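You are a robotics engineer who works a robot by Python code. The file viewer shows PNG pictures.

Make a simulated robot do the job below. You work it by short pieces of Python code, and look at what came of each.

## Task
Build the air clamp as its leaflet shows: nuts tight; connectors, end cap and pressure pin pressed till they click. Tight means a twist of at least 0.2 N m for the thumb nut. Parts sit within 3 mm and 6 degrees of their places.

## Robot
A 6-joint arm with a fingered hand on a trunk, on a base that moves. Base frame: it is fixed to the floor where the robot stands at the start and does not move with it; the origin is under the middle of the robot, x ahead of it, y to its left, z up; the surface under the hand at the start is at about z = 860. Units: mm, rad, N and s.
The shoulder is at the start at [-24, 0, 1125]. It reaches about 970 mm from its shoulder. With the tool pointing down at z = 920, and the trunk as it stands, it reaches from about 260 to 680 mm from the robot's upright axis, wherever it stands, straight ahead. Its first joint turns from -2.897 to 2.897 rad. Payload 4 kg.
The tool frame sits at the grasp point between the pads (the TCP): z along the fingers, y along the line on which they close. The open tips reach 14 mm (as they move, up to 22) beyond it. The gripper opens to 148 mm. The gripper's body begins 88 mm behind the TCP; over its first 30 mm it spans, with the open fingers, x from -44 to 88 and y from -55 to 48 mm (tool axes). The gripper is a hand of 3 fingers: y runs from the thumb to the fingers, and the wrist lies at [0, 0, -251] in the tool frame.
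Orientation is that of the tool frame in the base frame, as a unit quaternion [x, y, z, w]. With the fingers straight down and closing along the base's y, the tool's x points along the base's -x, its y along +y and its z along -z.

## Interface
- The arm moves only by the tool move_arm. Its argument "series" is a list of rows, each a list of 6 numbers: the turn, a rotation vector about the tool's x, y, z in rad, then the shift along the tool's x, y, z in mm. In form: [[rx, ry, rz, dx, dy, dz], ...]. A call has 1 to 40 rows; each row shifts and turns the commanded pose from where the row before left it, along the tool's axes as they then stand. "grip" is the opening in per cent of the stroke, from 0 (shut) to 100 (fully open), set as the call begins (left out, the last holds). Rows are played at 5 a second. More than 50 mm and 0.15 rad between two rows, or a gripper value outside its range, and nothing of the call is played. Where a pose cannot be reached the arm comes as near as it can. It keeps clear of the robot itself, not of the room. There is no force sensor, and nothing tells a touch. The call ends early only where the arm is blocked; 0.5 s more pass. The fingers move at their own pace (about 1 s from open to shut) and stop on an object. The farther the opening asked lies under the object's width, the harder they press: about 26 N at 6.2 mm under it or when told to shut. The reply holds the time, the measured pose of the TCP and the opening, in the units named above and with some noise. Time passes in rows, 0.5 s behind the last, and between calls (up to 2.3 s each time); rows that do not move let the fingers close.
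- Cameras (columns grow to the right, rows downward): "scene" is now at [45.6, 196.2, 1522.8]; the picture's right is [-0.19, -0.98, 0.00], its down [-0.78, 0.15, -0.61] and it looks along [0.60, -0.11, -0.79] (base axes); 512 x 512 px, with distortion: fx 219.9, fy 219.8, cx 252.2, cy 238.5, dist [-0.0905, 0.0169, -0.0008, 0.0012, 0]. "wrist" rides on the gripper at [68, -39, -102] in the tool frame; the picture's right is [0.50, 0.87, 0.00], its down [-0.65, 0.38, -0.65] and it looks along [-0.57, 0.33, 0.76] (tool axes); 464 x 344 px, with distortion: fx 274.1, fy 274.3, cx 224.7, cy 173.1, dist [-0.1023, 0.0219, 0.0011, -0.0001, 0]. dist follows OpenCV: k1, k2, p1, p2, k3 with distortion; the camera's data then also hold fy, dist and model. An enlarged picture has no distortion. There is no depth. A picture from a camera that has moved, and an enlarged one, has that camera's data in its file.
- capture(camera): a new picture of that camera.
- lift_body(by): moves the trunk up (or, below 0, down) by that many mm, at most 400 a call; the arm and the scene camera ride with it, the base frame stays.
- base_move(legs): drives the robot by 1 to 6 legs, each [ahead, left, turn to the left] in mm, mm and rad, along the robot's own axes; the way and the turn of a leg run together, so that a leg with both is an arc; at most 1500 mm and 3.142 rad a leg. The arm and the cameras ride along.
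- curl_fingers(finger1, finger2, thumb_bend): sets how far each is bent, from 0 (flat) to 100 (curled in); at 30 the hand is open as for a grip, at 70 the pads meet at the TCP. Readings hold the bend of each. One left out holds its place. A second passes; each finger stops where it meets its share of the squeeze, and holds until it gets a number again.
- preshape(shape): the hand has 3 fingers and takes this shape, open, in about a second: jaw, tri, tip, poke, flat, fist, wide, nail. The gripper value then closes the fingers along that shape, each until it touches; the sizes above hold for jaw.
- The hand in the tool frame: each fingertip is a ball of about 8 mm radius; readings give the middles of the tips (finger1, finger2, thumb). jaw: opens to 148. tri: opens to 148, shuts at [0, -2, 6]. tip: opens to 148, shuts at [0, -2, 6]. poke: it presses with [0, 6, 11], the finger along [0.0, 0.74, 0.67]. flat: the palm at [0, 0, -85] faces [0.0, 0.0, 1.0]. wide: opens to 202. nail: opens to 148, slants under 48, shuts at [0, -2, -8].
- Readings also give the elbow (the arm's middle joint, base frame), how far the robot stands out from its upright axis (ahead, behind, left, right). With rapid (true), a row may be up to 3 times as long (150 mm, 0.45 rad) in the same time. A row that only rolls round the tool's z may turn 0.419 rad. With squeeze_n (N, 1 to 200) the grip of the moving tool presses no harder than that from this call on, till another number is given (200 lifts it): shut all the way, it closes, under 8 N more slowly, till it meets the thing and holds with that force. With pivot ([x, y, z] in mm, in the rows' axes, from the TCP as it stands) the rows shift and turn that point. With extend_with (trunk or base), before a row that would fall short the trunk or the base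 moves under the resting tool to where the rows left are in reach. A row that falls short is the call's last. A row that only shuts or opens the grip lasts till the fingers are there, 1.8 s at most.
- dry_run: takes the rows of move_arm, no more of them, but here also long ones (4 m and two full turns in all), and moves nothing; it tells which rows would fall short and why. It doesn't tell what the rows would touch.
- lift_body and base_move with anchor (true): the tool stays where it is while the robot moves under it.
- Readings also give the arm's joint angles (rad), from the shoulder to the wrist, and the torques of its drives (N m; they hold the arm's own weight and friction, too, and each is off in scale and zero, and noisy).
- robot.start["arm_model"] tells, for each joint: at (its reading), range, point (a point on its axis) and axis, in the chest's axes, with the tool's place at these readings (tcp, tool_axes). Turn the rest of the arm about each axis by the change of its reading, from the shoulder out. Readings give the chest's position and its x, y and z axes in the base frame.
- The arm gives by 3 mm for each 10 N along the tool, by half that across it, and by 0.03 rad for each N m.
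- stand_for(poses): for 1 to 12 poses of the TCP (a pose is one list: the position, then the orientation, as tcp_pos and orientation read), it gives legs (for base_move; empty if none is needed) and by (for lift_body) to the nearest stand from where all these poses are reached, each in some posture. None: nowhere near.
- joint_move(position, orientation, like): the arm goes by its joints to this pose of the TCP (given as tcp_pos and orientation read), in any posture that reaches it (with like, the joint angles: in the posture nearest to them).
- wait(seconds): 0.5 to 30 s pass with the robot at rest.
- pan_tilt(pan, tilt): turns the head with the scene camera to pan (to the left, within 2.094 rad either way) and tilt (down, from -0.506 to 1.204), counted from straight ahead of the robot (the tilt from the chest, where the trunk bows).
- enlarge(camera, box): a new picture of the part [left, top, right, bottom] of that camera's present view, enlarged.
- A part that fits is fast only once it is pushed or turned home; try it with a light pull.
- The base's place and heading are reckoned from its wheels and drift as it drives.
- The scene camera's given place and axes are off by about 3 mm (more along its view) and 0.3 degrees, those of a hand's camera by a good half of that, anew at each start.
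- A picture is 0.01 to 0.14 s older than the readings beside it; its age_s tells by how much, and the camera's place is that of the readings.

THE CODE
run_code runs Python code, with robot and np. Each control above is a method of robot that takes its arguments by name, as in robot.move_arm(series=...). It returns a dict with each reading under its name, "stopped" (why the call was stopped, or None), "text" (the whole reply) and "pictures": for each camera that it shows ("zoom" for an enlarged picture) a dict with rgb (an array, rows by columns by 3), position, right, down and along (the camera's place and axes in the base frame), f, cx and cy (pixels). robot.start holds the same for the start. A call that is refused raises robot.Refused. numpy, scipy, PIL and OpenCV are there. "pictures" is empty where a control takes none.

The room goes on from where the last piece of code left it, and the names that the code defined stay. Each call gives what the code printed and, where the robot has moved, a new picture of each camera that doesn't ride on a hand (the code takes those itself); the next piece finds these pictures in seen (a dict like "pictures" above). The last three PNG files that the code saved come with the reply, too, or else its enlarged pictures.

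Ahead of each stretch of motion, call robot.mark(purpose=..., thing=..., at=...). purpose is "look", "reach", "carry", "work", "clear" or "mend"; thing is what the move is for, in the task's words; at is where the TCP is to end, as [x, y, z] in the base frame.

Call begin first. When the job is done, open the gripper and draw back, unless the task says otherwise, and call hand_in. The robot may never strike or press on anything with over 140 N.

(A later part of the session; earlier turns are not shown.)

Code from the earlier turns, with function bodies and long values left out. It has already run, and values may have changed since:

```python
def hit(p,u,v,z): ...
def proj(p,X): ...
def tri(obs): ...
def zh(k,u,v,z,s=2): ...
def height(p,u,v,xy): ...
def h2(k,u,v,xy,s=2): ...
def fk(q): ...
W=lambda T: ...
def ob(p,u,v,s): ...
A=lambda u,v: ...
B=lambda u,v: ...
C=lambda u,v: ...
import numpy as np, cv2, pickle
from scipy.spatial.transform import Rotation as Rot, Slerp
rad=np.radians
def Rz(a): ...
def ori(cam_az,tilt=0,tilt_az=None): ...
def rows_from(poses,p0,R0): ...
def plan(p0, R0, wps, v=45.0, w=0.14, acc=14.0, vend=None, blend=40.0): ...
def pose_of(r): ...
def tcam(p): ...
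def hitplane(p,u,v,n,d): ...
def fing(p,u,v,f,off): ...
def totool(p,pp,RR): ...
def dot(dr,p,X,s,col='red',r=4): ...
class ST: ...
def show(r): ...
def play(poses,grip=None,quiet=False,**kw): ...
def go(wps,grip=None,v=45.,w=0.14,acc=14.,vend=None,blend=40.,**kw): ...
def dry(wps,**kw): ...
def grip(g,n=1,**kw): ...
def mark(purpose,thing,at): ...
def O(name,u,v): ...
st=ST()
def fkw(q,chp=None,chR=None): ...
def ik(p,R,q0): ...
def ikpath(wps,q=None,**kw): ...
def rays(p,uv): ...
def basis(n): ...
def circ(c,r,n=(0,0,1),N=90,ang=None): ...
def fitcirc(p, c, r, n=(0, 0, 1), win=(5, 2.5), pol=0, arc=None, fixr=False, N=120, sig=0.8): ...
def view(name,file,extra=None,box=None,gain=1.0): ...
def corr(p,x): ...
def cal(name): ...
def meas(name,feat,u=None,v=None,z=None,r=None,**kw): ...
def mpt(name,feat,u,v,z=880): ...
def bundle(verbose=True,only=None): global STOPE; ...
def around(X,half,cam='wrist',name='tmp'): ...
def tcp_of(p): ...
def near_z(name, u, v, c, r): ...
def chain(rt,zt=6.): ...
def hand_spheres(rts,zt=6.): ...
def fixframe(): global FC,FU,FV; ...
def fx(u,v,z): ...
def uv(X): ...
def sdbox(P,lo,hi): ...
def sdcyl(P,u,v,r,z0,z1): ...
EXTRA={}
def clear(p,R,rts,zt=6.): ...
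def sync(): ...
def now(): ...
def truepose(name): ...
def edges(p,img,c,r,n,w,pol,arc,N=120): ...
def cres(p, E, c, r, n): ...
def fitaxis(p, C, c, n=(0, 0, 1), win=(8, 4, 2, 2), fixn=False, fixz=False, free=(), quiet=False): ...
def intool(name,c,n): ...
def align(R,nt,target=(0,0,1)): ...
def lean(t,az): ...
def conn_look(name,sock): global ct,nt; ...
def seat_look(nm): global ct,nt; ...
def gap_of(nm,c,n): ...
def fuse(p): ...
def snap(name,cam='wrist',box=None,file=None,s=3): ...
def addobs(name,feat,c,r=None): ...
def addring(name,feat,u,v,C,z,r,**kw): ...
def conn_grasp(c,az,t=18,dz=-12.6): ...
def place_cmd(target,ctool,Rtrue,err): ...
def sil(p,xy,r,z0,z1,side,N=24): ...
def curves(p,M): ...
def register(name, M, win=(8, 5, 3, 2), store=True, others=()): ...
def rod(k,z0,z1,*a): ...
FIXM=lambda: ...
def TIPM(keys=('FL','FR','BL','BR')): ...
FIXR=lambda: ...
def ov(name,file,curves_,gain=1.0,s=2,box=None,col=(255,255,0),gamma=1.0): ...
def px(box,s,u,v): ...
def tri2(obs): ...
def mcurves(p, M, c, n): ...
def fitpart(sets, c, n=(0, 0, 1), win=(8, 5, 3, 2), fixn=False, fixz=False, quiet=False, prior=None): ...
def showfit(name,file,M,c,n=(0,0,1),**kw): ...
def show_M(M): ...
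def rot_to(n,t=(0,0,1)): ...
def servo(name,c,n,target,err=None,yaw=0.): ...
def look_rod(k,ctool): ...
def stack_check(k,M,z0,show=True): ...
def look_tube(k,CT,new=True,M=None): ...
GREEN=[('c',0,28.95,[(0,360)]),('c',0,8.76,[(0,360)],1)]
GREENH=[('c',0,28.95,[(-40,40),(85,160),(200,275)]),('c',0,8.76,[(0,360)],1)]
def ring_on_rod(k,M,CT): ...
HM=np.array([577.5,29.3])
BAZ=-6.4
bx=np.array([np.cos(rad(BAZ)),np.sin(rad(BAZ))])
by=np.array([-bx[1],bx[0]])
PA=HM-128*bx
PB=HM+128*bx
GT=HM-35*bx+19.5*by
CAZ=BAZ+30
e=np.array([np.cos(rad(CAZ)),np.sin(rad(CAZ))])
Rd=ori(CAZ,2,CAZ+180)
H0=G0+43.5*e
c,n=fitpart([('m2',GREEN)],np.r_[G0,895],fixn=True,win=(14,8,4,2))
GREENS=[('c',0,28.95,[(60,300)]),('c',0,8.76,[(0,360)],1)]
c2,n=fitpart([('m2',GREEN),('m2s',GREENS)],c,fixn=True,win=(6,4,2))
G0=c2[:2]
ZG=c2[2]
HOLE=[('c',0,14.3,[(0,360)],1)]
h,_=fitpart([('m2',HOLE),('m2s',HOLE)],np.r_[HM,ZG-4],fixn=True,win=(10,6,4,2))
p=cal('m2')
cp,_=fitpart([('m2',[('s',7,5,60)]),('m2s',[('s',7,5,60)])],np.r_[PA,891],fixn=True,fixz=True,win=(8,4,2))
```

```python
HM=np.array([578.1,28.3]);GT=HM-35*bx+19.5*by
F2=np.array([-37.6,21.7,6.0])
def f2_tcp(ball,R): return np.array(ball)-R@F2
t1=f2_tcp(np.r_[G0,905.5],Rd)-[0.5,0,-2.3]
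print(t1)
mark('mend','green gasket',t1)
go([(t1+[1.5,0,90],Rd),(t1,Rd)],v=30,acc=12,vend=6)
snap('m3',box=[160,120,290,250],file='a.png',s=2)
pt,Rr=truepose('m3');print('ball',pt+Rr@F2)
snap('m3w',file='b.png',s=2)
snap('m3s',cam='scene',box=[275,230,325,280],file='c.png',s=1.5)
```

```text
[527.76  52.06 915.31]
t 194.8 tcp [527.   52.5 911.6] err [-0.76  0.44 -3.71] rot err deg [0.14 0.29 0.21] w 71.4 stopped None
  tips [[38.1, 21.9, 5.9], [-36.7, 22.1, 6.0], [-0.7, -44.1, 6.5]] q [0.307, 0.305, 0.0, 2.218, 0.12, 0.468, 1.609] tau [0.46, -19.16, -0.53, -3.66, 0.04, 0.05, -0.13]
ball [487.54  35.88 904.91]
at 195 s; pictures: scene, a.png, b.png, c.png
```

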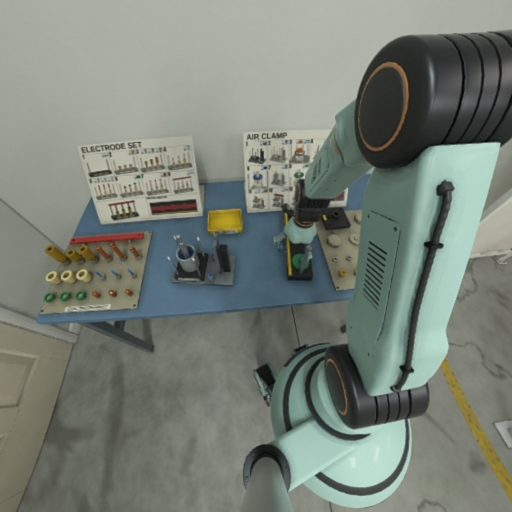

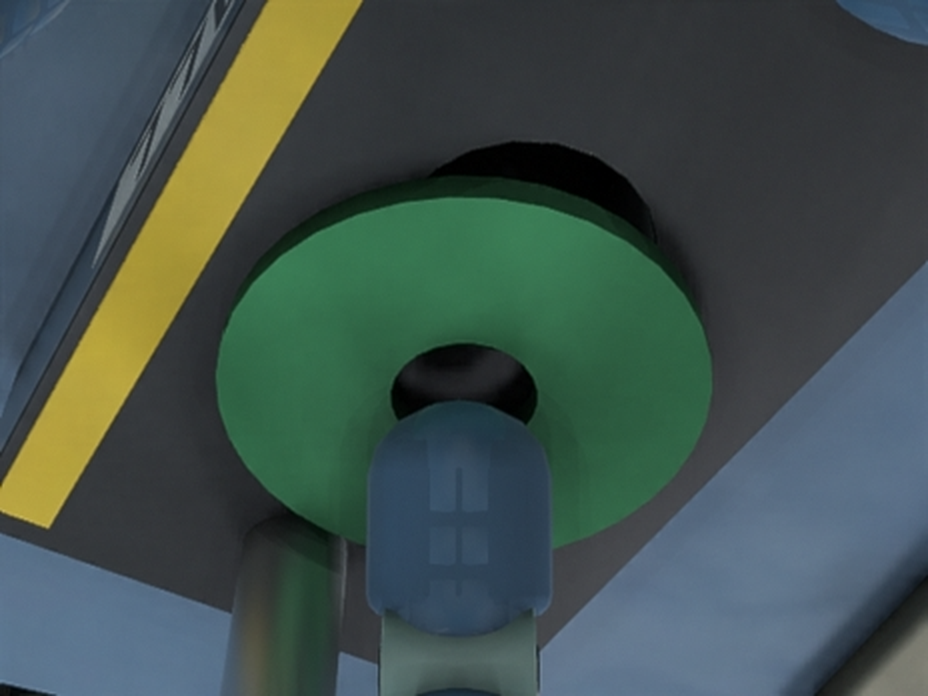

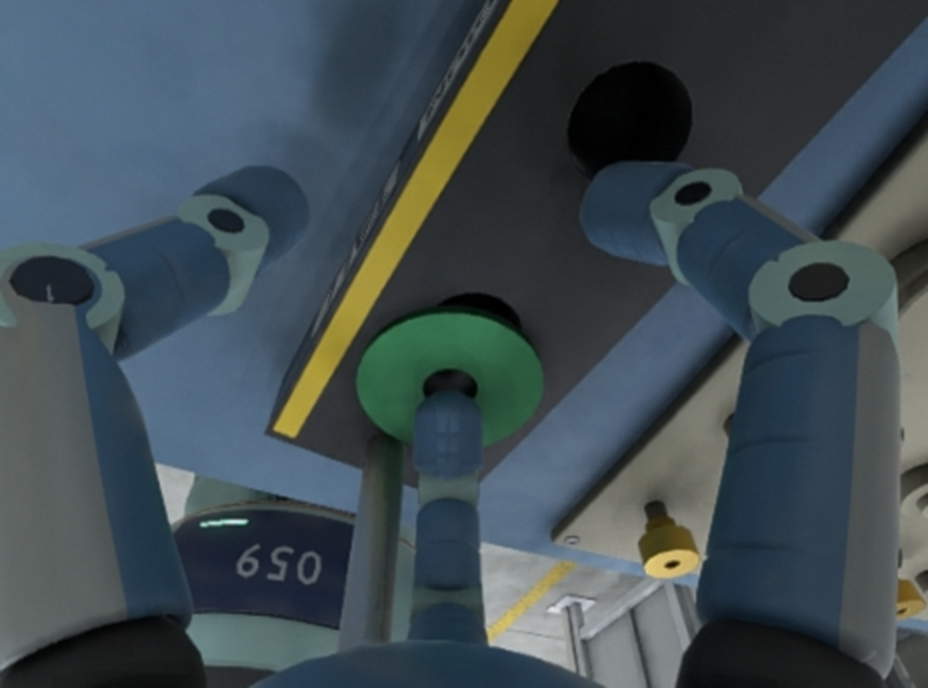

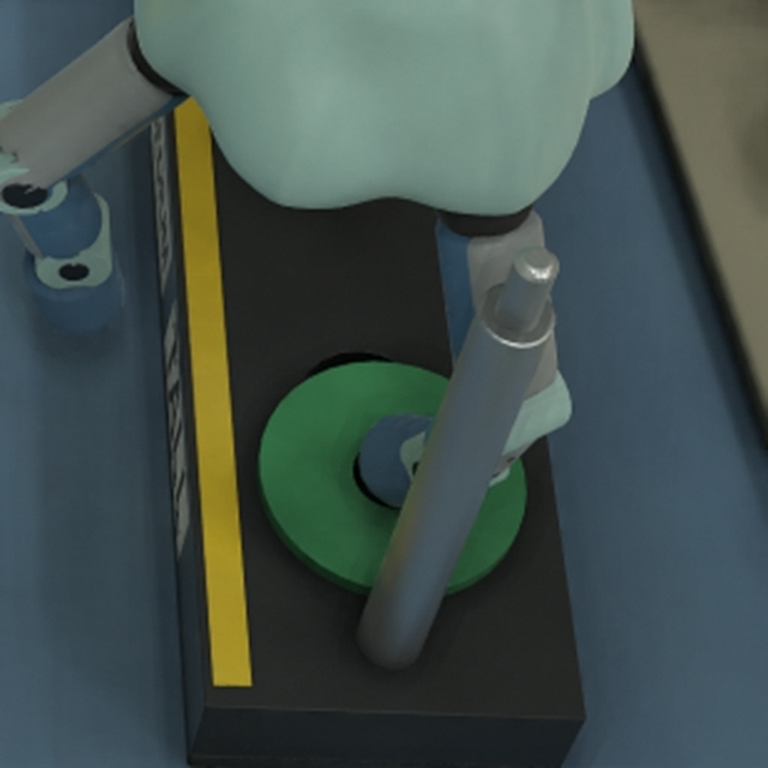

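```python
GREEND=[('c',0,28.95,[(-140,140)]),('c',0,8.76,[(-100,100)],1),('c',-4,28.95,[(-50,50)])]
c,n=fitpart([('m3',GREEND)],np.r_[G0,893],fixn=True,win=(10,6,4,2));print('gasket - ball',c-(pt+Rr@F2))
showfit('m3','a.png',GREEND,c,n,gain=1.3)
d=c+[0,0,3.8]-(pt+Rr@F2)
P1=st.p+d
mark('mend','green gasket',P1)
play([(P1+[0,0,5],Rd),(P1+[0,0,2],Rd),(P1,Rd)])
snap('m4',box=[160,120,290,250],file='b.png',s=2)
pt,Rr=truepose('m4');c,n=fitpart([('m4',GREEND[::2])],c,fixn=True,win=(10,6,4,2));print('gasket - ball',c-(pt+Rr@F2))
```

```text
part c [488.91  35.37 892.91] tilt deg [0. 0.] res 0.18 150
gasket - ball [  1.37  -0.51 -12.01]
t 195.8 tcp [529.9  52.4 905.7] err [ 0.78  0.84 -1.4 ] rot err deg [-0.07  0.53  0.21] w 71.4 stopped None
  tips [[38.1, 21.9, 5.9], [-37.2, 21.6, 5.0], [-0.7, -44.1, 6.5]] q [0.307, 0.328, 0.0, 2.21, 0.119, 0.459, 1.609] tau [-0.16, -16.68, -0.34, -3.23, -0.08, -0.04, -0.07]
part c [489.17  35.61 893.15] tilt deg [0. 0.] res 0.01 100
gasket - ball [-1.    0.04 -5.47]
at 196 s; pictures: scene, a.png, b.png
```

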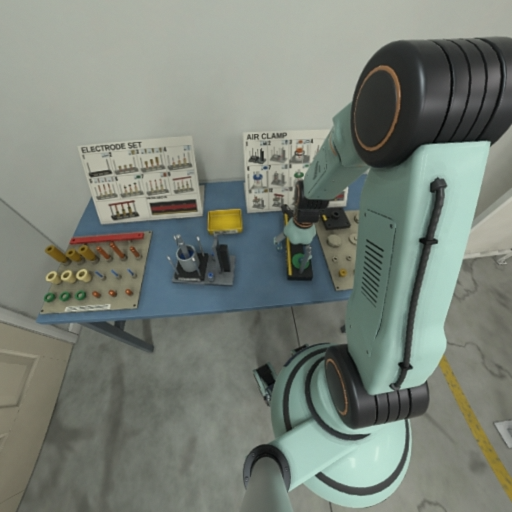

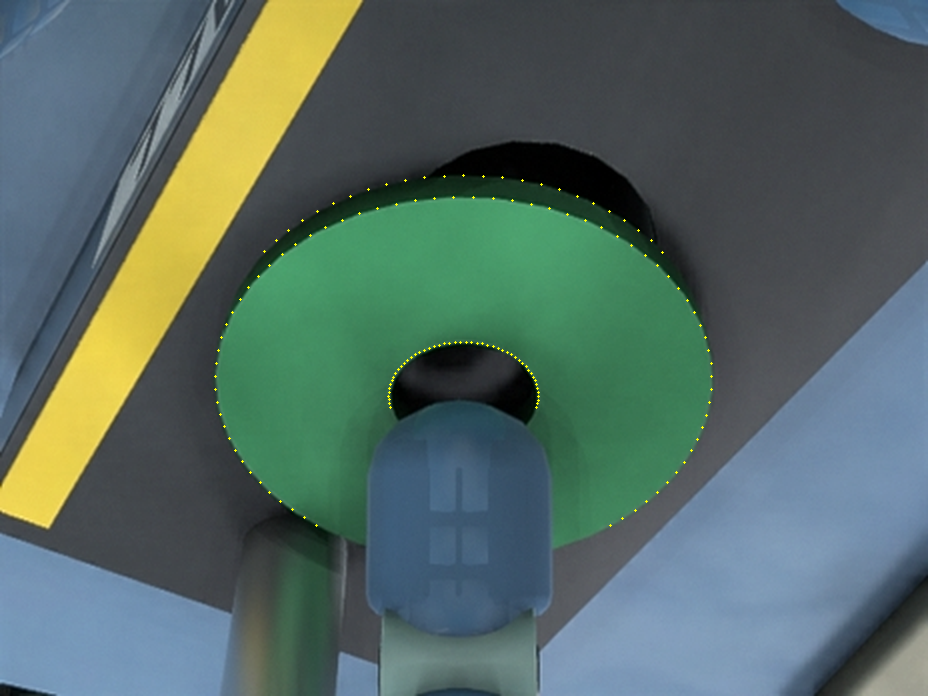

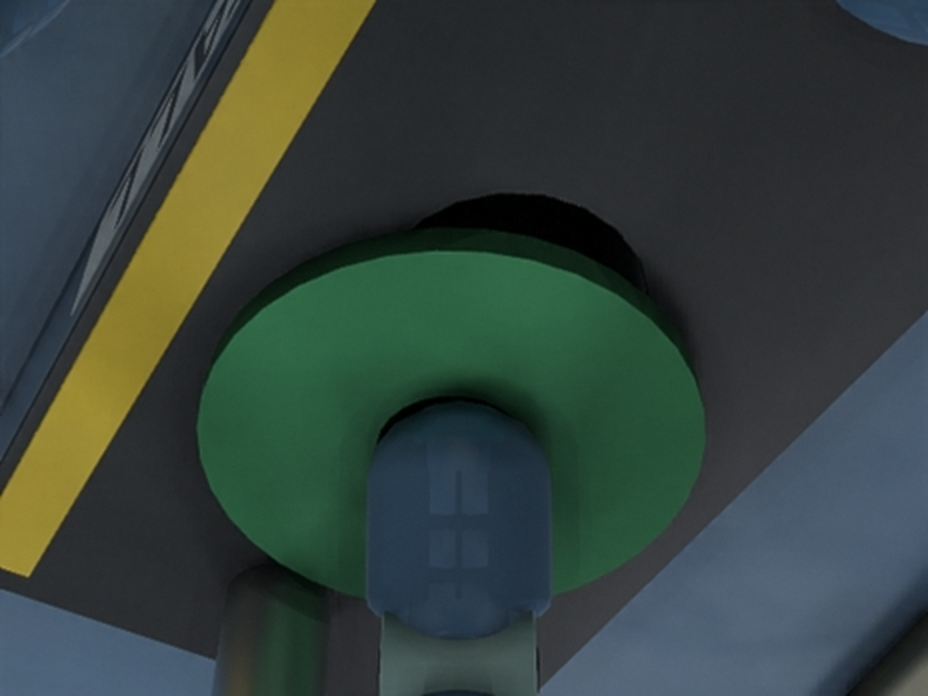

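```python
print(GT)
mv=np.r_[GT-c[:2],0]
P1=st.p+[0,0,0.4]
mark('mend','green gasket',P1+mv*0.3)
play([(P1+mv*f,Rd) for f in (.04,.11,.2,.3)])
snap('m5',box=[160,120,290,250],file='b.png',s=2)
pt,Rr=truepose('m5');c,n=fitpart([('m5',GREEND[::2])],pt+Rr@F2+[-1.5,-.3,-5.5],fixn=True,win=(14,8,4,2));print('gasket - ball',c-(pt+Rr@F2))
```

```text
[545.49  51.58]
t 197.1 tcp [544.6  57.2 904. ] err [-1.42  0.85 -3.5 ] rot err deg [0.03 0.41 0.21] w 71.4 stopped None
  tips [[38.1, 21.9, 5.9], [-37.9, 21.6, 6.4], [-0.7, -44.1, 6.5]] q [0.297, 0.354, 0.0, 2.159, 0.113, 0.48, 1.627] tau [0.8, -20.87, -0.59, -3.62, 0.06, 0.02, -0.15]
part c [504.01  40.93 892.65] tilt deg [0. 0.] res 0.05 89
gasket - ball [-1.33  0.58 -4.53]
at 197 s; pictures: scene, b.png
```

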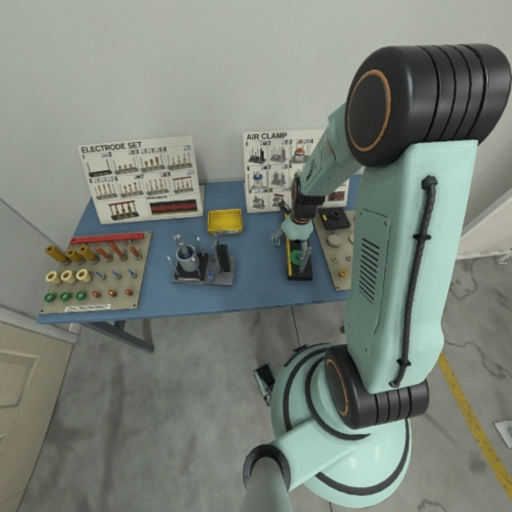

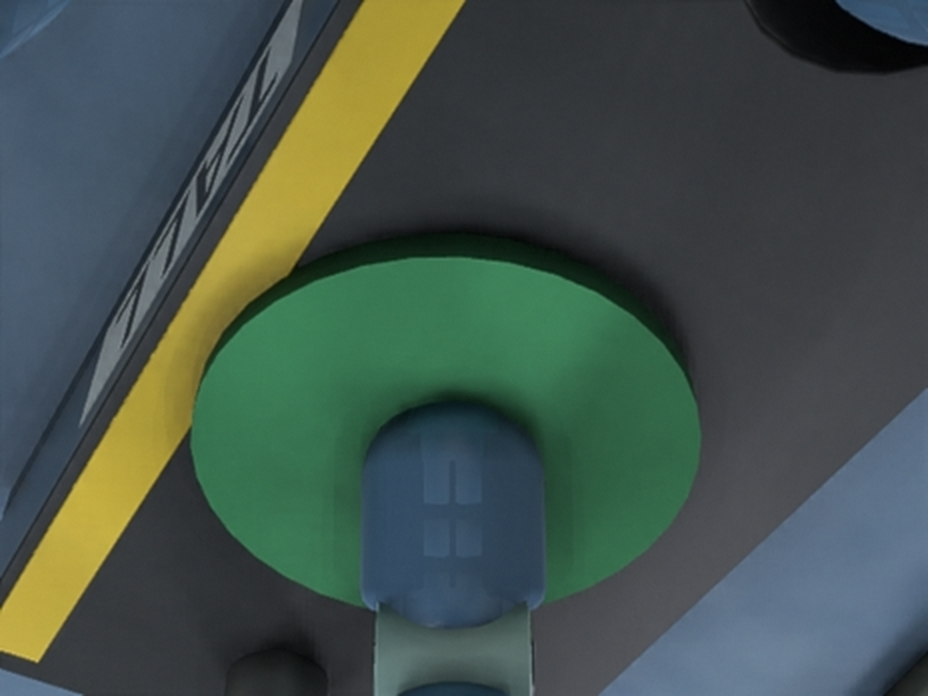

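```python
mv=np.r_[GT-c[:2],0]
P1=st.p+[0,0,0.5]
mark('mend','green gasket',P1+mv)
play([(P1+mv*f,Rd) for f in (.06,.18,.34,.52,.7,.85,.95,1)])
snap('m6',box=[160,120,290,250],file='b.png',s=2);snap('m6w',file='a.png',s=2)
pt,Rr=truepose('m6');c,n=fitpart([('m6',GREEND[::2])],pt+Rr@F2+[-1.5,-.3,-5],fixn=True,win=(14,8,4,2));print('gasket - ball',c-(pt+Rr@F2),'to go',GT-c[:2])
snap('m6s',cam='scene',box=[275,220,325,270],file='c.png',s=1.5)
```

```text
t 199.1 tcp [579.3  67.5 904.8] err [-8.2  0.5 -3.2] rot err deg [ 0.07  0.87 -0.25] w 80.2 stopped None
  tips [[38.1, 21.9, 5.9], [-52.7, 28.3, 6.3], [-0.7, -44.1, 6.5]] q [0.276, 0.419, 0.0, 2.025, 0.091, 0.557, 1.676] tau [-0.23, -28.49, -0.79, -10.06, 0.32, -3.94, -0.43]
part c [540.83  51.51 893.38] tilt deg [0. 0.] res 0.39 32
gasket - ball [ 1.37  0.66 -4.73] to go [4.66 0.07]
at 201 s; pictures: scene, b.png, a.png, c.png
```

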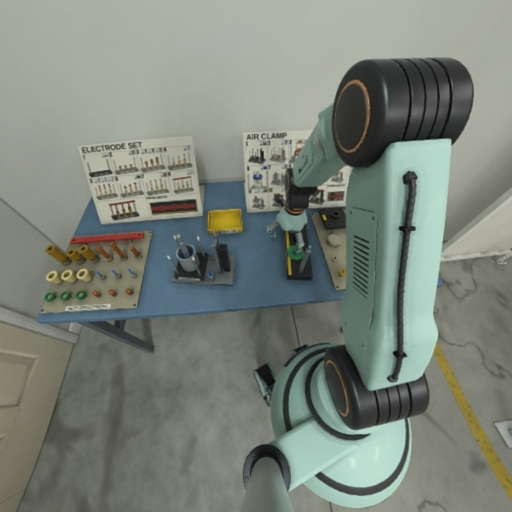

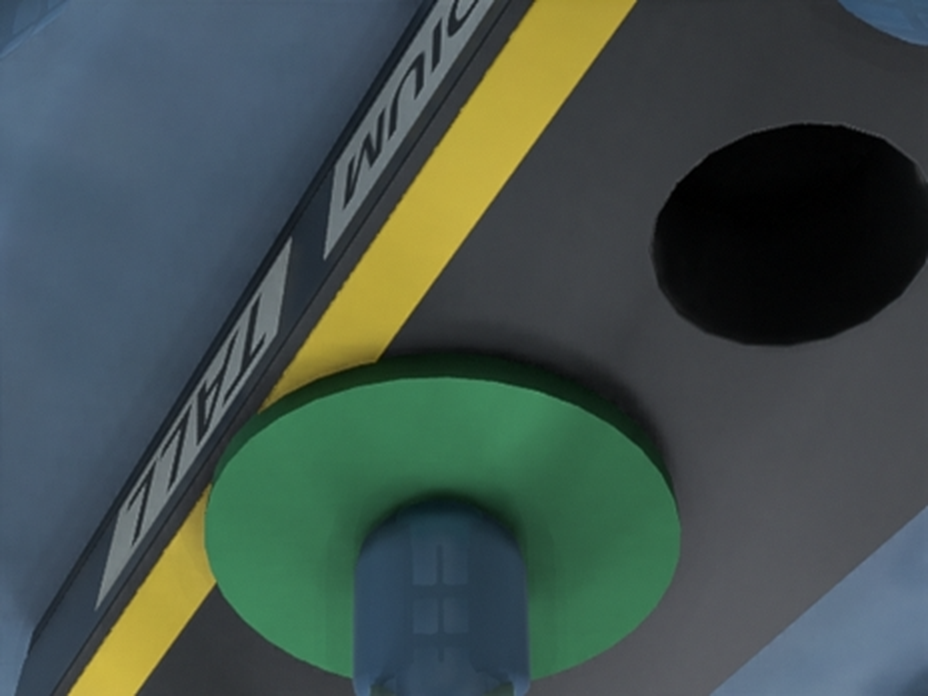

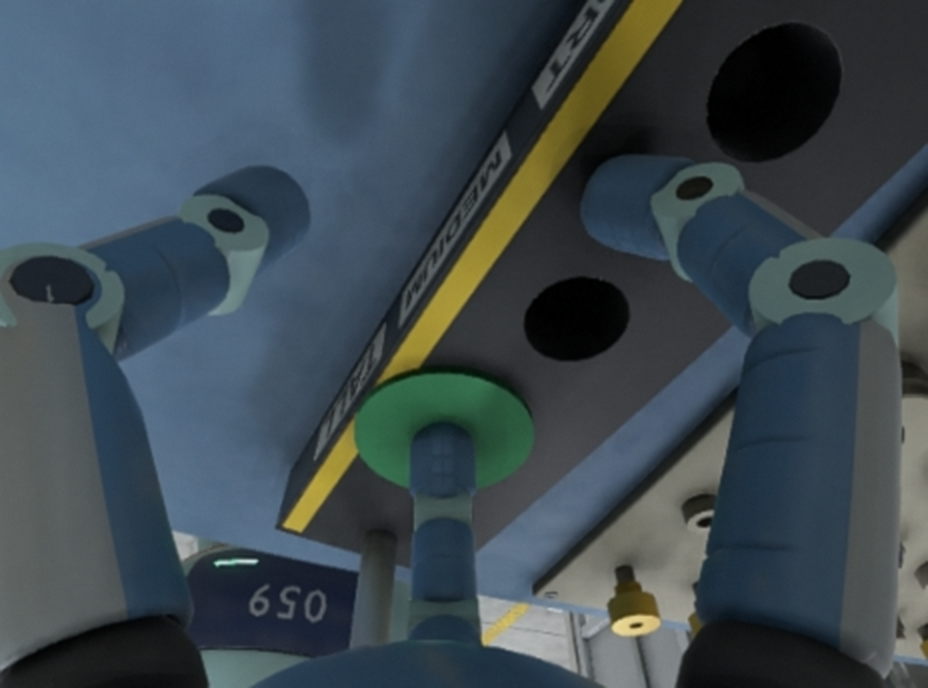

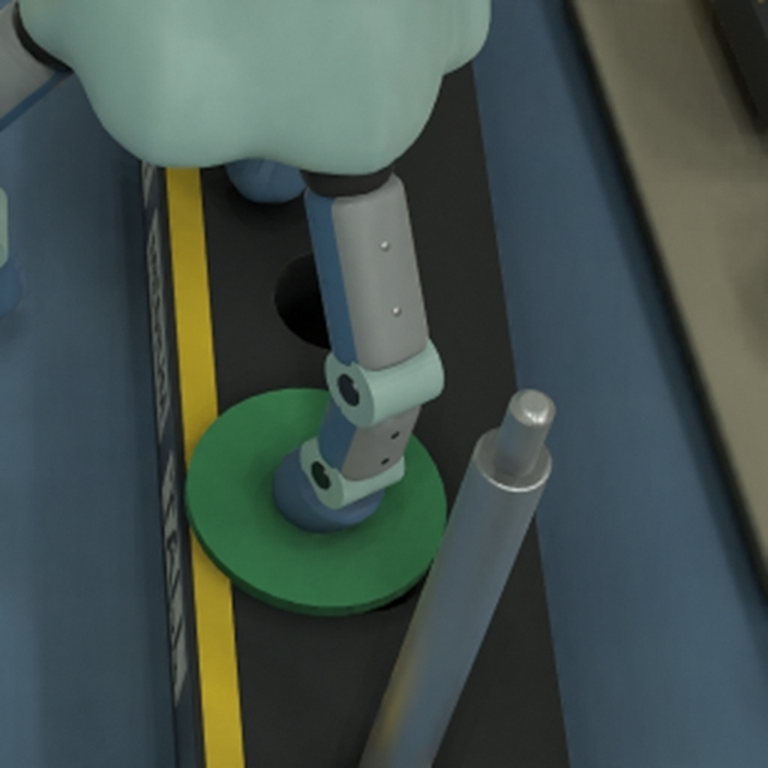

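```python
ball=pt+Rr@np.array([-52.3,29,6.3]);print('ball',ball,'from TALL hole',np.linalg.norm(ball[:2]-(HM-70*bx)))
c,n=fitpart([('m6',[('c',0,28.95,[(-120,120)]),('c',-4,28.95,[(-50,50)])])],ball+[-1.5,-.3,-5],fixn=True,win=(14,8,4,2));print('gasket - ball',c-ball,'to go',GT-c[:2])
c3,n3=fitpart([('m6',[('c',0,28.95,[(-120,120)]),('c',-4,28.95,[(-50,50)])]),('m6s',[('c',0,28.95,[(-170,-120),(-60,160)])])],c,win=(6,4,2))
h,_=fitpart([('m6w',[('c',0,14.5,[(0,360)],1)])],np.r_[HM,888.8],fixn=True,fixz=True,win=(6,4,2))
ov('m6','a.png',[circ(c,28.95),circ(np.r_[HM-70*bx,888.8],14.4),circ(np.r_[HM,888.8],14.4)],gain=1.4)
```

```text
ball [524.03  45.31 897.48] from TALL hole 18.019910216993345
part c [522.06  45.16 892.91] tilt deg [0. 0.] res 0.12 81
gasket - ball [-1.97 -0.15 -4.57] to go [23.43  6.42]
part c [522.06  45.1  892.92] tilt deg [0.06 0.  ] res 0.22 145
part c [579.74  29.34 888.8 ] tilt deg [0. 0.] res 0.01 95
at 201 s; pictures: a.png
```

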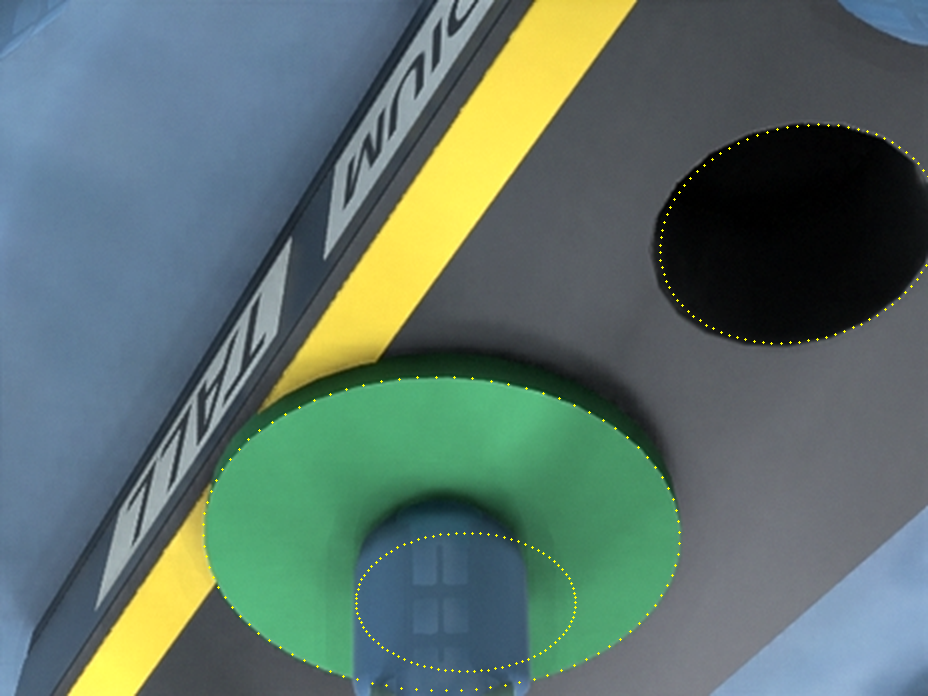

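```python
dirv=mv/np.linalg.norm(mv)
P1=st.p.copy()
mark('mend','green gasket',P1-23*dirv+[0,0,1.7])
play([(P1-a*dirv+[0,0,z],Rd) for a,z in ((5,0),(12,0),(19,0),(23,0.3),(23.5,1.7))])
snap('m7',box=[160,120,290,250],file='b.png',s=2)
GREENE=[('c',0,28.95,[(-120,120)]),('c',-4,28.95,[(-50,50)])]
pt,Rr=truepose('m7');c,n=fitpart([('m7',GREENE)],c,fixn=True,win=(14,8,4,2));print('gasket - ball',c-(pt+Rr@F2),'to go',GT-c[:2])
```

```text
t 202.9 tcp [557.2  62.  906.1] err [-7.54  0.84 -3.6 ] rot err deg [ 0.19  0.98 -0.36] w 68.6 stopped None
  tips [[38.1, 21.9, 5.9], [-33.6, 21.2, 5.5], [-0.7, -44.1, 6.5]] q [0.288, 0.379, 0.0, 2.107, 0.108, 0.517, 1.651] tau [0.39, -28.0, -0.58, -10.43, -0.07, -4.05, -0.56]
part c [522.9   45.06 893.22] tilt deg [0. 0.] res 0.15 83
gasket - ball [ 6.03 -0.05 -5.37] to go [22.59  6.52]
at 203 s; pictures: scene, b.png
```

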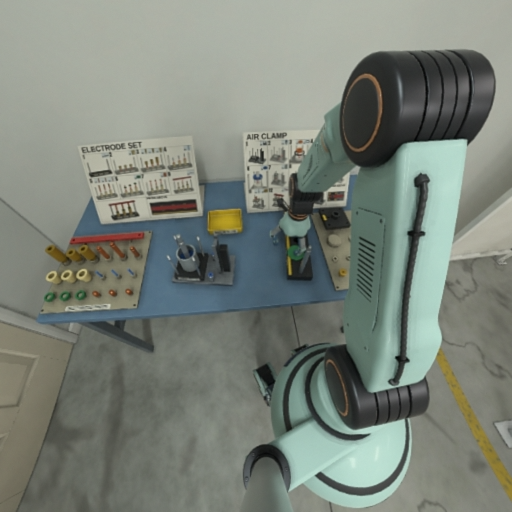

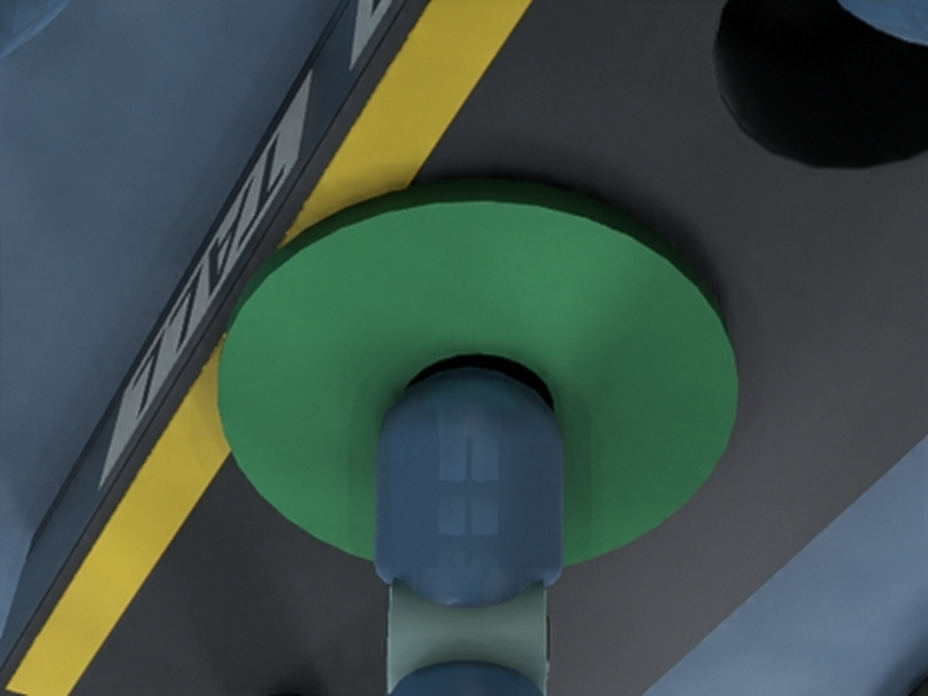

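```python
mark('mend','green gasket',st.p)
play([(st.p,Rd)]*2,grip=53)
snap('m8',box=[160,120,290,250],file='b.png',s=2)
F2r=np.array(st.r['fingertips'][1])
pt,Rr=truepose('m8');c,n=fitpart([('m8',GREENE)],c,fixn=True,win=(14,8,4,2));print('gasket - ball',c-(pt+Rr@F2r),'to go',GT-c[:2])
```

```text
t 204.2 tcp [564.   62.7 907.2] err [-0.74  1.54 -2.5 ] rot err deg [0.03 0.41 0.21] w 77.4 stopped None
  tips [[40.9, 24.6, 6.1], [-38.0, 22.2, 5.4], [0.4, -47.0, 6.0]] q [0.288, 0.379, 0.0, 2.098, 0.105, 0.515, 1.646] tau [0.3, -21.49, -0.55, -3.8, -0.1, 0.09, -0.1]
part c [525.16  45.94 893.25] tilt deg [0. 0.] res 0.22 85
gasket - ball [ 2.11  1.   -7.53] to go [20.33  5.64]
at 205 s; pictures: scene, b.png
```

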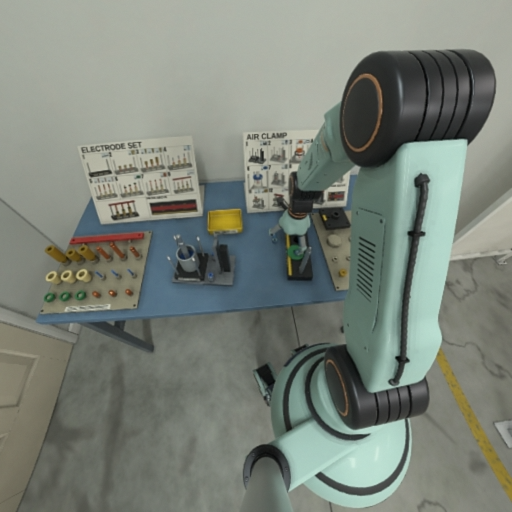

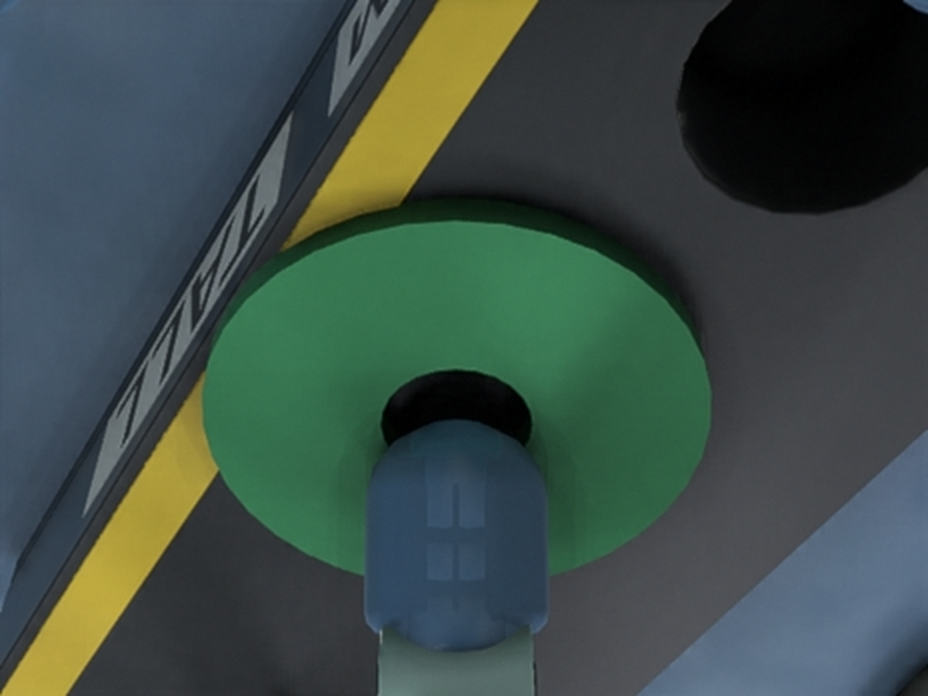

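```python
mv=np.r_[GT-c[:2],0];dirv=mv/np.linalg.norm(mv);mv=mv+3.5*dirv
P1=st.p.copy()
mark('mend','green gasket',P1+mv)
play([(P1+mv*f+[0,0,z],Rd) for f,z in ((.1,0),(.25,0),(.45,-.3),(.67,-.5),(.87,-.5),(1,-.5))])
snap('m9',box=[160,120,290,250],file='b.png',s=2);snap('m9w',file='a.png',s=2)
F2r=np.array(st.r['fingertips'][1])
pt,Rr=truepose('m9');c,n=fitpart([('m9',GREENE)],pt+Rr@F2r+[-2,-.5,-6.5],fixn=True,win=(14,8,4,2));print('gasket - ball',c-(pt+Rr@F2r),'to go',GT-c[:2])
h,_=fitpart([('m9w',[('c',0,14.5,[(0,360)],1)])],np.r_[HM,888.8],fixn=True,fixz=True,win=(6,4,2));print('rel to hole',(c-h)[:2]@bx,(c-h)[:2]@by)
```

```text
t 206.2 tcp [586.6  70.  906.8] err [-1.84  2.26 -2.4 ] rot err deg [0.03 0.41 0.21] w 78.1 stopped None
  tips [[40.9, 24.6, 6.1], [-41.1, 23.5, 5.7], [0.4, -47.0, 6.0]] q [0.276, 0.419, 0.0, 2.012, 0.093, 0.557, 1.67] tau [0.4, -22.67, -0.54, -3.91, 0.03, -0.01, -0.13]
part c [539.83  50.07 893.24] tilt deg [0. 0.] res 0.04 83
gasket - ball [-4.19 -0.8  -7.02] to go [5.66 1.51]
part c [577.66  29.27 888.8 ] tilt deg [0. 0.] res 0.03 89
rel to hole -39.91600346829503 16.4480236225897
at 206 s; pictures: scene, b.png, a.png
```

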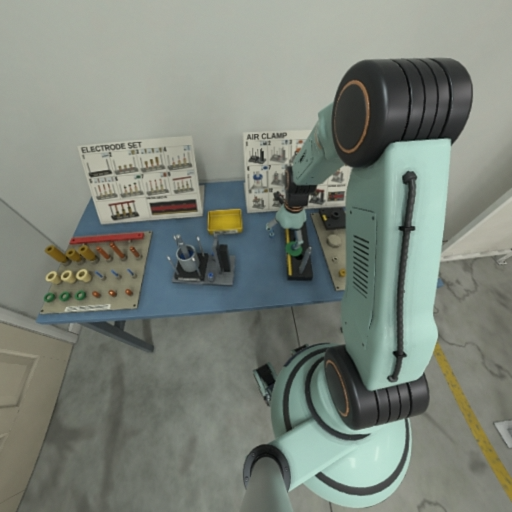

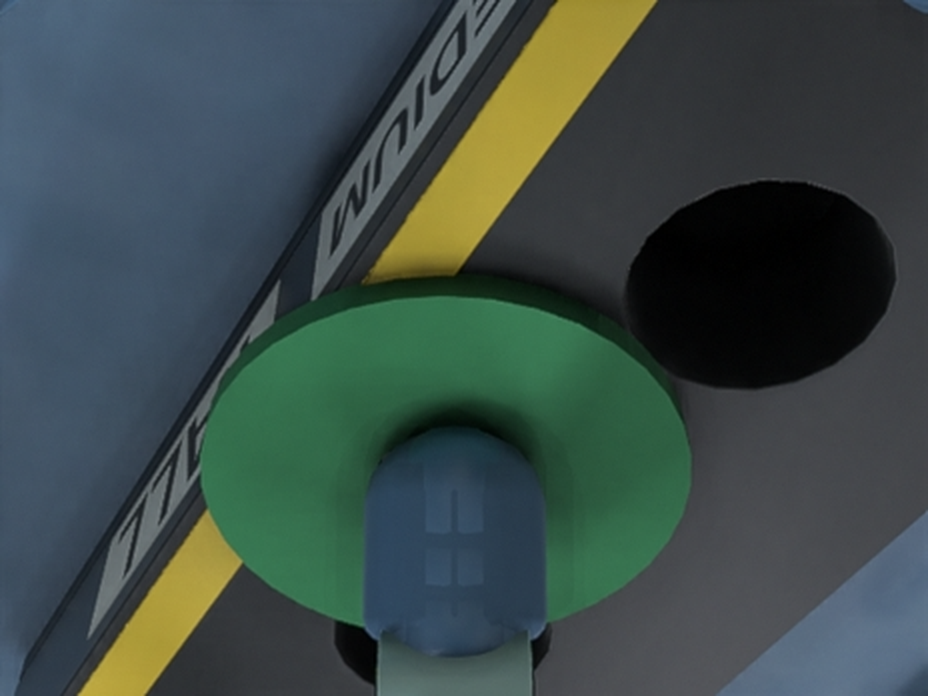

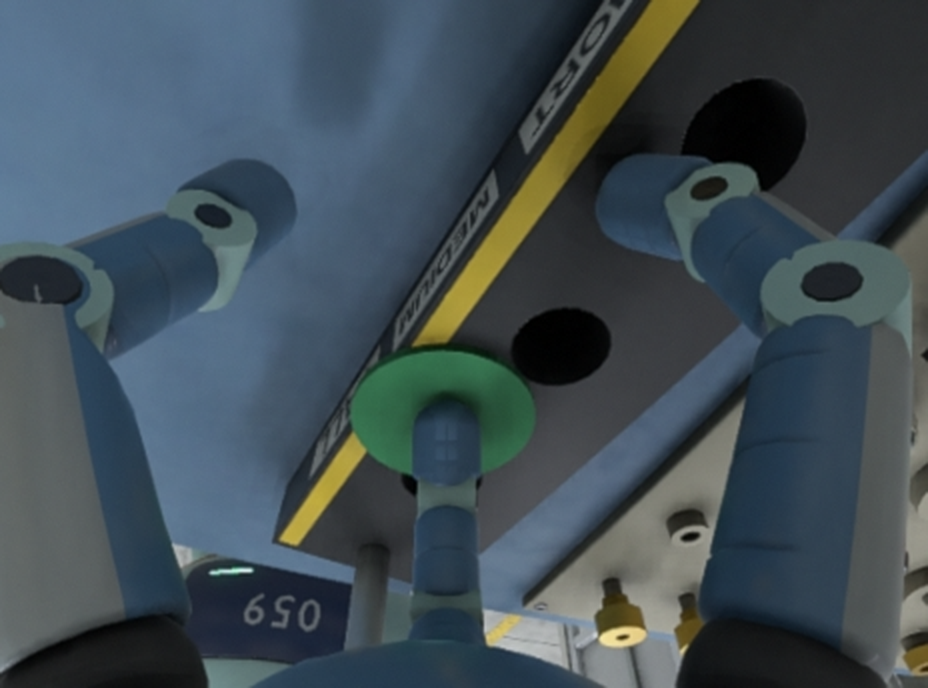

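```python
mv=np.r_[4.9*bx+2.9*by,0]*1.05
P1=st.p.copy()
mark('mend','green gasket',P1+mv)
play([(P1+mv*f,Rd) for f in (.4,.8,1,1)]+[(P1+mv+[0,0,z],Rd) for z in (4,9)],quiet=True)
snap('m10w',file='a.png',s=2);snap('m10',box=[160,120,290,250])
c,n=fitpart([('m10',GREENE)],c+mv,fixn=True,win=(14,8,4,2))
h,_=fitpart([('m10w',[('c',0,14.5,[(-150,90)],1)])],np.r_[HM,888.8],fixn=True,fixz=True,win=(6,4,2));print('rel to hole',(c-h)[:2]@bx,(c-h)[:2]@by)
```

```text
part c [546.64  50.7  892.98] tilt deg [0. 0.] res 0.03 83
part c [578.56  28.52 888.8 ] tilt deg [0. 0.] res 0.06 61
rel to hole -34.1885767932167 18.491131580482033
at 208 s; pictures: scene, a.png
```

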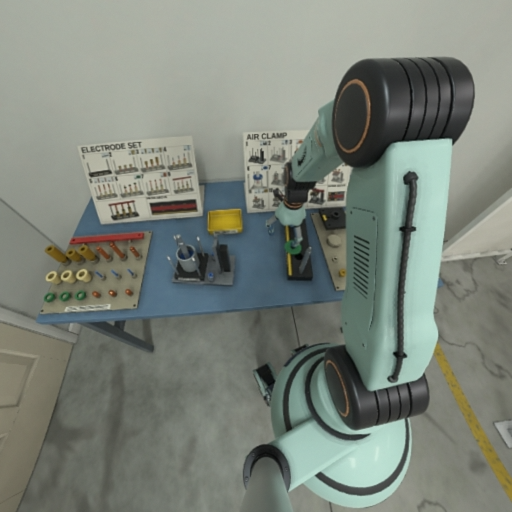

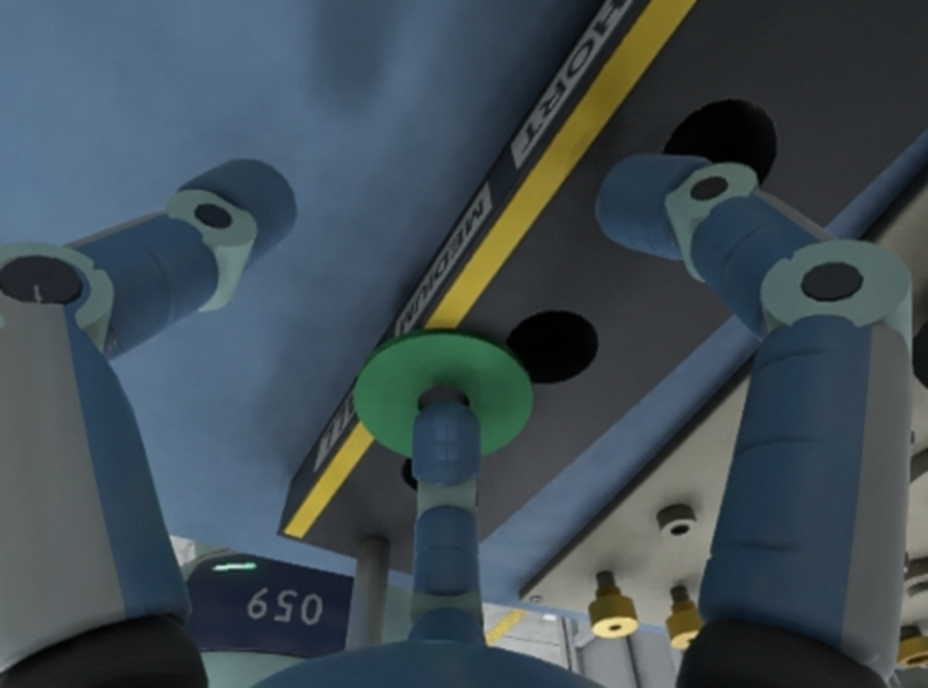

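```python
Rg=Rot.from_rotvec(rad(np.array([-0.03,-0.35,-0.2]))).as_matrix()@ori(CAZ)
G1=h[:2]-34.7*bx+19.3*by
t1=np.r_[G1,907.5]-[0.3,1.0,-2.0]
mark('mend','green gasket',t1)
go([(t1+[0,0,7],Rg),(t1,Rg)],grip=44,v=16,acc=8,vend=4,blend=4)
snap('m11',box=[110,60,340,232],file='b.png',s=2)
pt,Rr=truepose('m11');c,n=fitpart([('m11',GREENH)],c,fixn=True,win=(14,8,4,2));print('gasket in tool',intool('m11',c,n),c-pt)
ov('m11','b.png',[circ(c,28.95),circ(np.r_[c[:2]+34.2*bx-18.5*by,888.8],14.4),circ(np.r_[c[:2]-35.8*bx-18.5*by,888.8],14.4)],gain=1.4)
for t in st.r['fingertips']:
    b=pt+Rr@np.array(t);print(b,((b-c)[:2]@bx,(b-c)[:2]@by))
```

```text
t 209.2 tcp [544.6  52.6 906.4] err [-1.33  2.04 -3.1 ] rot err deg [ 0.15  0.34 -0.05] w 63.4 stopped None
  tips [[35.3, 19.9, 5.9], [-35.1, 19.7, 5.9], [-0.3, -40.2, 6.6]] q [0.304, 0.358, 0.0, 2.142, 0.082, 0.515, 1.656] tau [0.27, -19.86, -0.23, -4.13, -0.07, 0.15, -0.09]
part c [546.18  51.41 892.88] tilt deg [0. 0.] res 0.47 150
gasket in tool (array([ 1.47,  0.42, 13.82]), array([ 0., -0., -1.])) [  1.43  -0.58 -13.82]
[577.5   28.12 900.82] (np.float64(33.7209113297337), np.float64(-19.654412653452123))
[507.6   36.5  900.73] (np.float64(-36.67720650227999), np.float64(-19.10952319365842))
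[549.13  91.95 900.14] (np.float64(-1.583381202447966), np.float64(40.619976151728764))
at 209 s; pictures: scene, b.png
```

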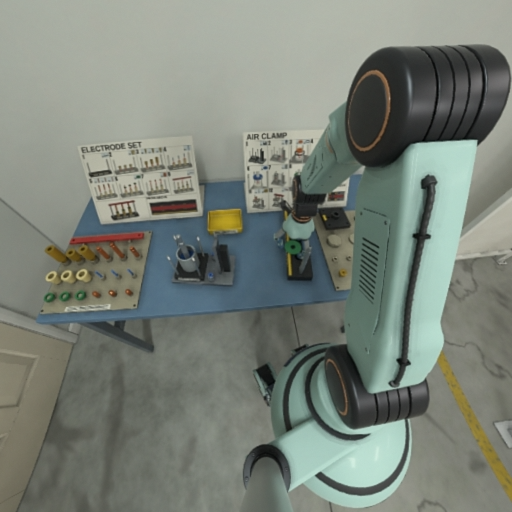

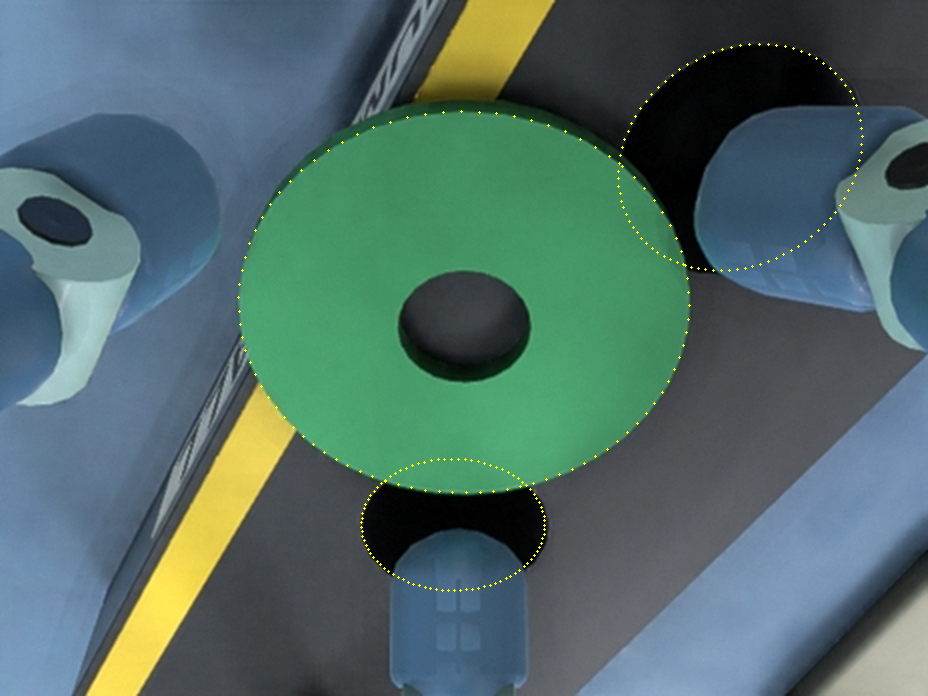

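```python
P1=st.p+np.r_[1.0*bx+0.2*by,0]
mark('mend','green gasket',P1+[0,0,-9.3])
play([(P1+[0,0,-z],Rg) for z in (2,5,7.6,9.3)])
snap('m12',box=[110,60,340,232],file='b.png',s=2)
pt,Rr=truepose('m12');c,n=fitpart([('m12',GREENH)],c,fixn=True,win=(10,6,4,2));print('gasket in tool',intool('m12',c,n),c-pt)
c_,n_=fitpart([('m12',GREENH)],c,win=(4,2));print(intool('m12',c_,n_))
```

```text
t 210.3 tcp [546.5  50.  898. ] err [-0.44 -0.65 -2.2 ] rot err deg [ 0.15  0.34 -0.05] w 63.4 stopped None
  tips [[35.3, 19.9, 5.9], [-35.1, 19.7, 5.9], [-0.3, -40.2, 6.6]] q [0.304, 0.38, 0.0, 2.138, 0.086, 0.494, 1.651] tau [-0.08, -20.87, -0.69, -4.0, -0.08, 0.12, -0.08]
part c [546.63  51.12 893.42] tilt deg [0. 0.] res 0.47 151
gasket in tool (array([ 0.08, -0.47,  4.6 ]), array([ 0., -0., -1.])) [ 0.14  0.46 -4.6 ]
part c [546.57  51.09 893.33] tilt deg [0.12 0.  ] res 0.46 151
(array([ 0.02, -0.43,  4.7 ]), array([ 0., -0., -1.]))
at 210 s; pictures: scene, b.png
```

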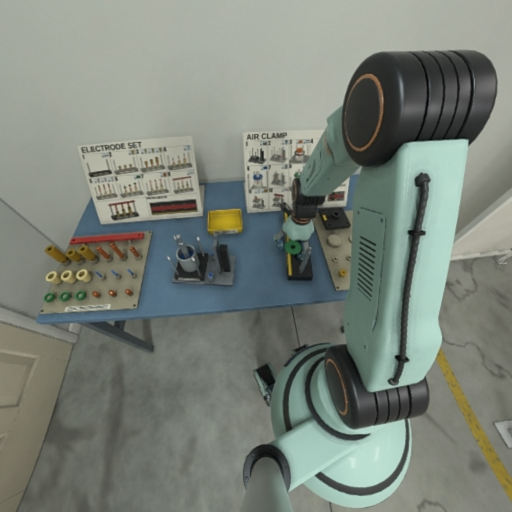

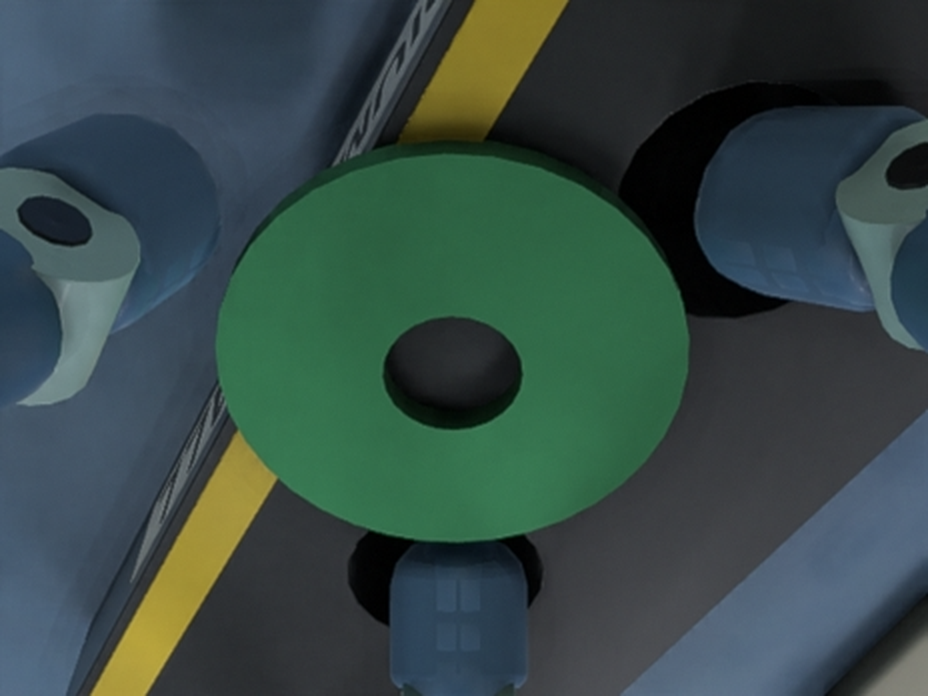

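```python
play([(st.p,Rg)]*4,grip=0,squeeze_n=6)
GREENH=[('c',0,28.95,[(-40,40),(85,160),(200,275)]),('c',0,8.6,[(0,360)],1)]
def inhand(k,M,CT,box=[110,60,340,232],file=None,win=(10,6,4,2)):
    snap(k,box=box,s=2);pt,Rr=truepose(k);c,n=fitpart([(k,M)],pt+Rr@CT[0],Rr@CT[1],win=win);ct_,nt_=intool(k,c,n)
    print('  in tool',ct_,'tilt deg',np.degrees(nt_[:2]))
    if file:showfit(k,file,M,c,n,gain=1.3)
    return ct_,nt_
CT=inhand('m13',GREENH,intool('m12',c,n),file='a.png')
assert 50<st.r['width']<58 and 3.3<CT[0][2]<5.5
P1=st.p.copy()
mark('mend','green gasket',P1+[0,0,10])
play([(P1+[0,0,z],Rg) for z in (2.5,6.5,10)])
CT=inhand('m14',GREENH,CT,file='b.png')
```

```text
t 211.5 tcp [546.5  50.  898.1] err [-0.44 -0.65 -2.1 ] rot err deg [ 0.15  0.34 -0.05] w 53.0 stopped None
  tips [[30.7, 17.7, 5.4], [-30.2, 17.2, 5.4], [-0.3, -34.5, 6.0]] q [0.304, 0.38, 0.0, 2.138, 0.086, 0.494, 1.651] tau [0.06, -20.83, -0.6, -3.68, -0.1, 0.13, -0.13]
part c [547.15  49.48 894.12] tilt deg [-0.05 -0.28] res 0.01 151
  in tool [0.84 1.13 3.98] tilt deg [0.11 0.24]
t 212.4 tcp [547.8  51.1 907.4] err [ 0.86  0.45 -2.8 ] rot err deg [ 0.14  0.23 -0.05] w 53.3 stopped None
  tips [[30.7, 17.7, 5.4], [-30.2, 17.2, 5.4], [-0.3, -34.5, 6.0]] q [0.305, 0.358, 0.0, 2.135, 0.082, 0.52, 1.655] tau [0.35, -19.66, -0.63, -4.1, -0.1, 0.23, -0.12]
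part c [548.46  49.77 904.27] tilt deg [-0.12 -0.11] res 0.01 151
  in tool [0.83 1.14 3.89] tilt deg [0.09 0.06]
at 212 s; pictures: scene, a.png, b.png
```

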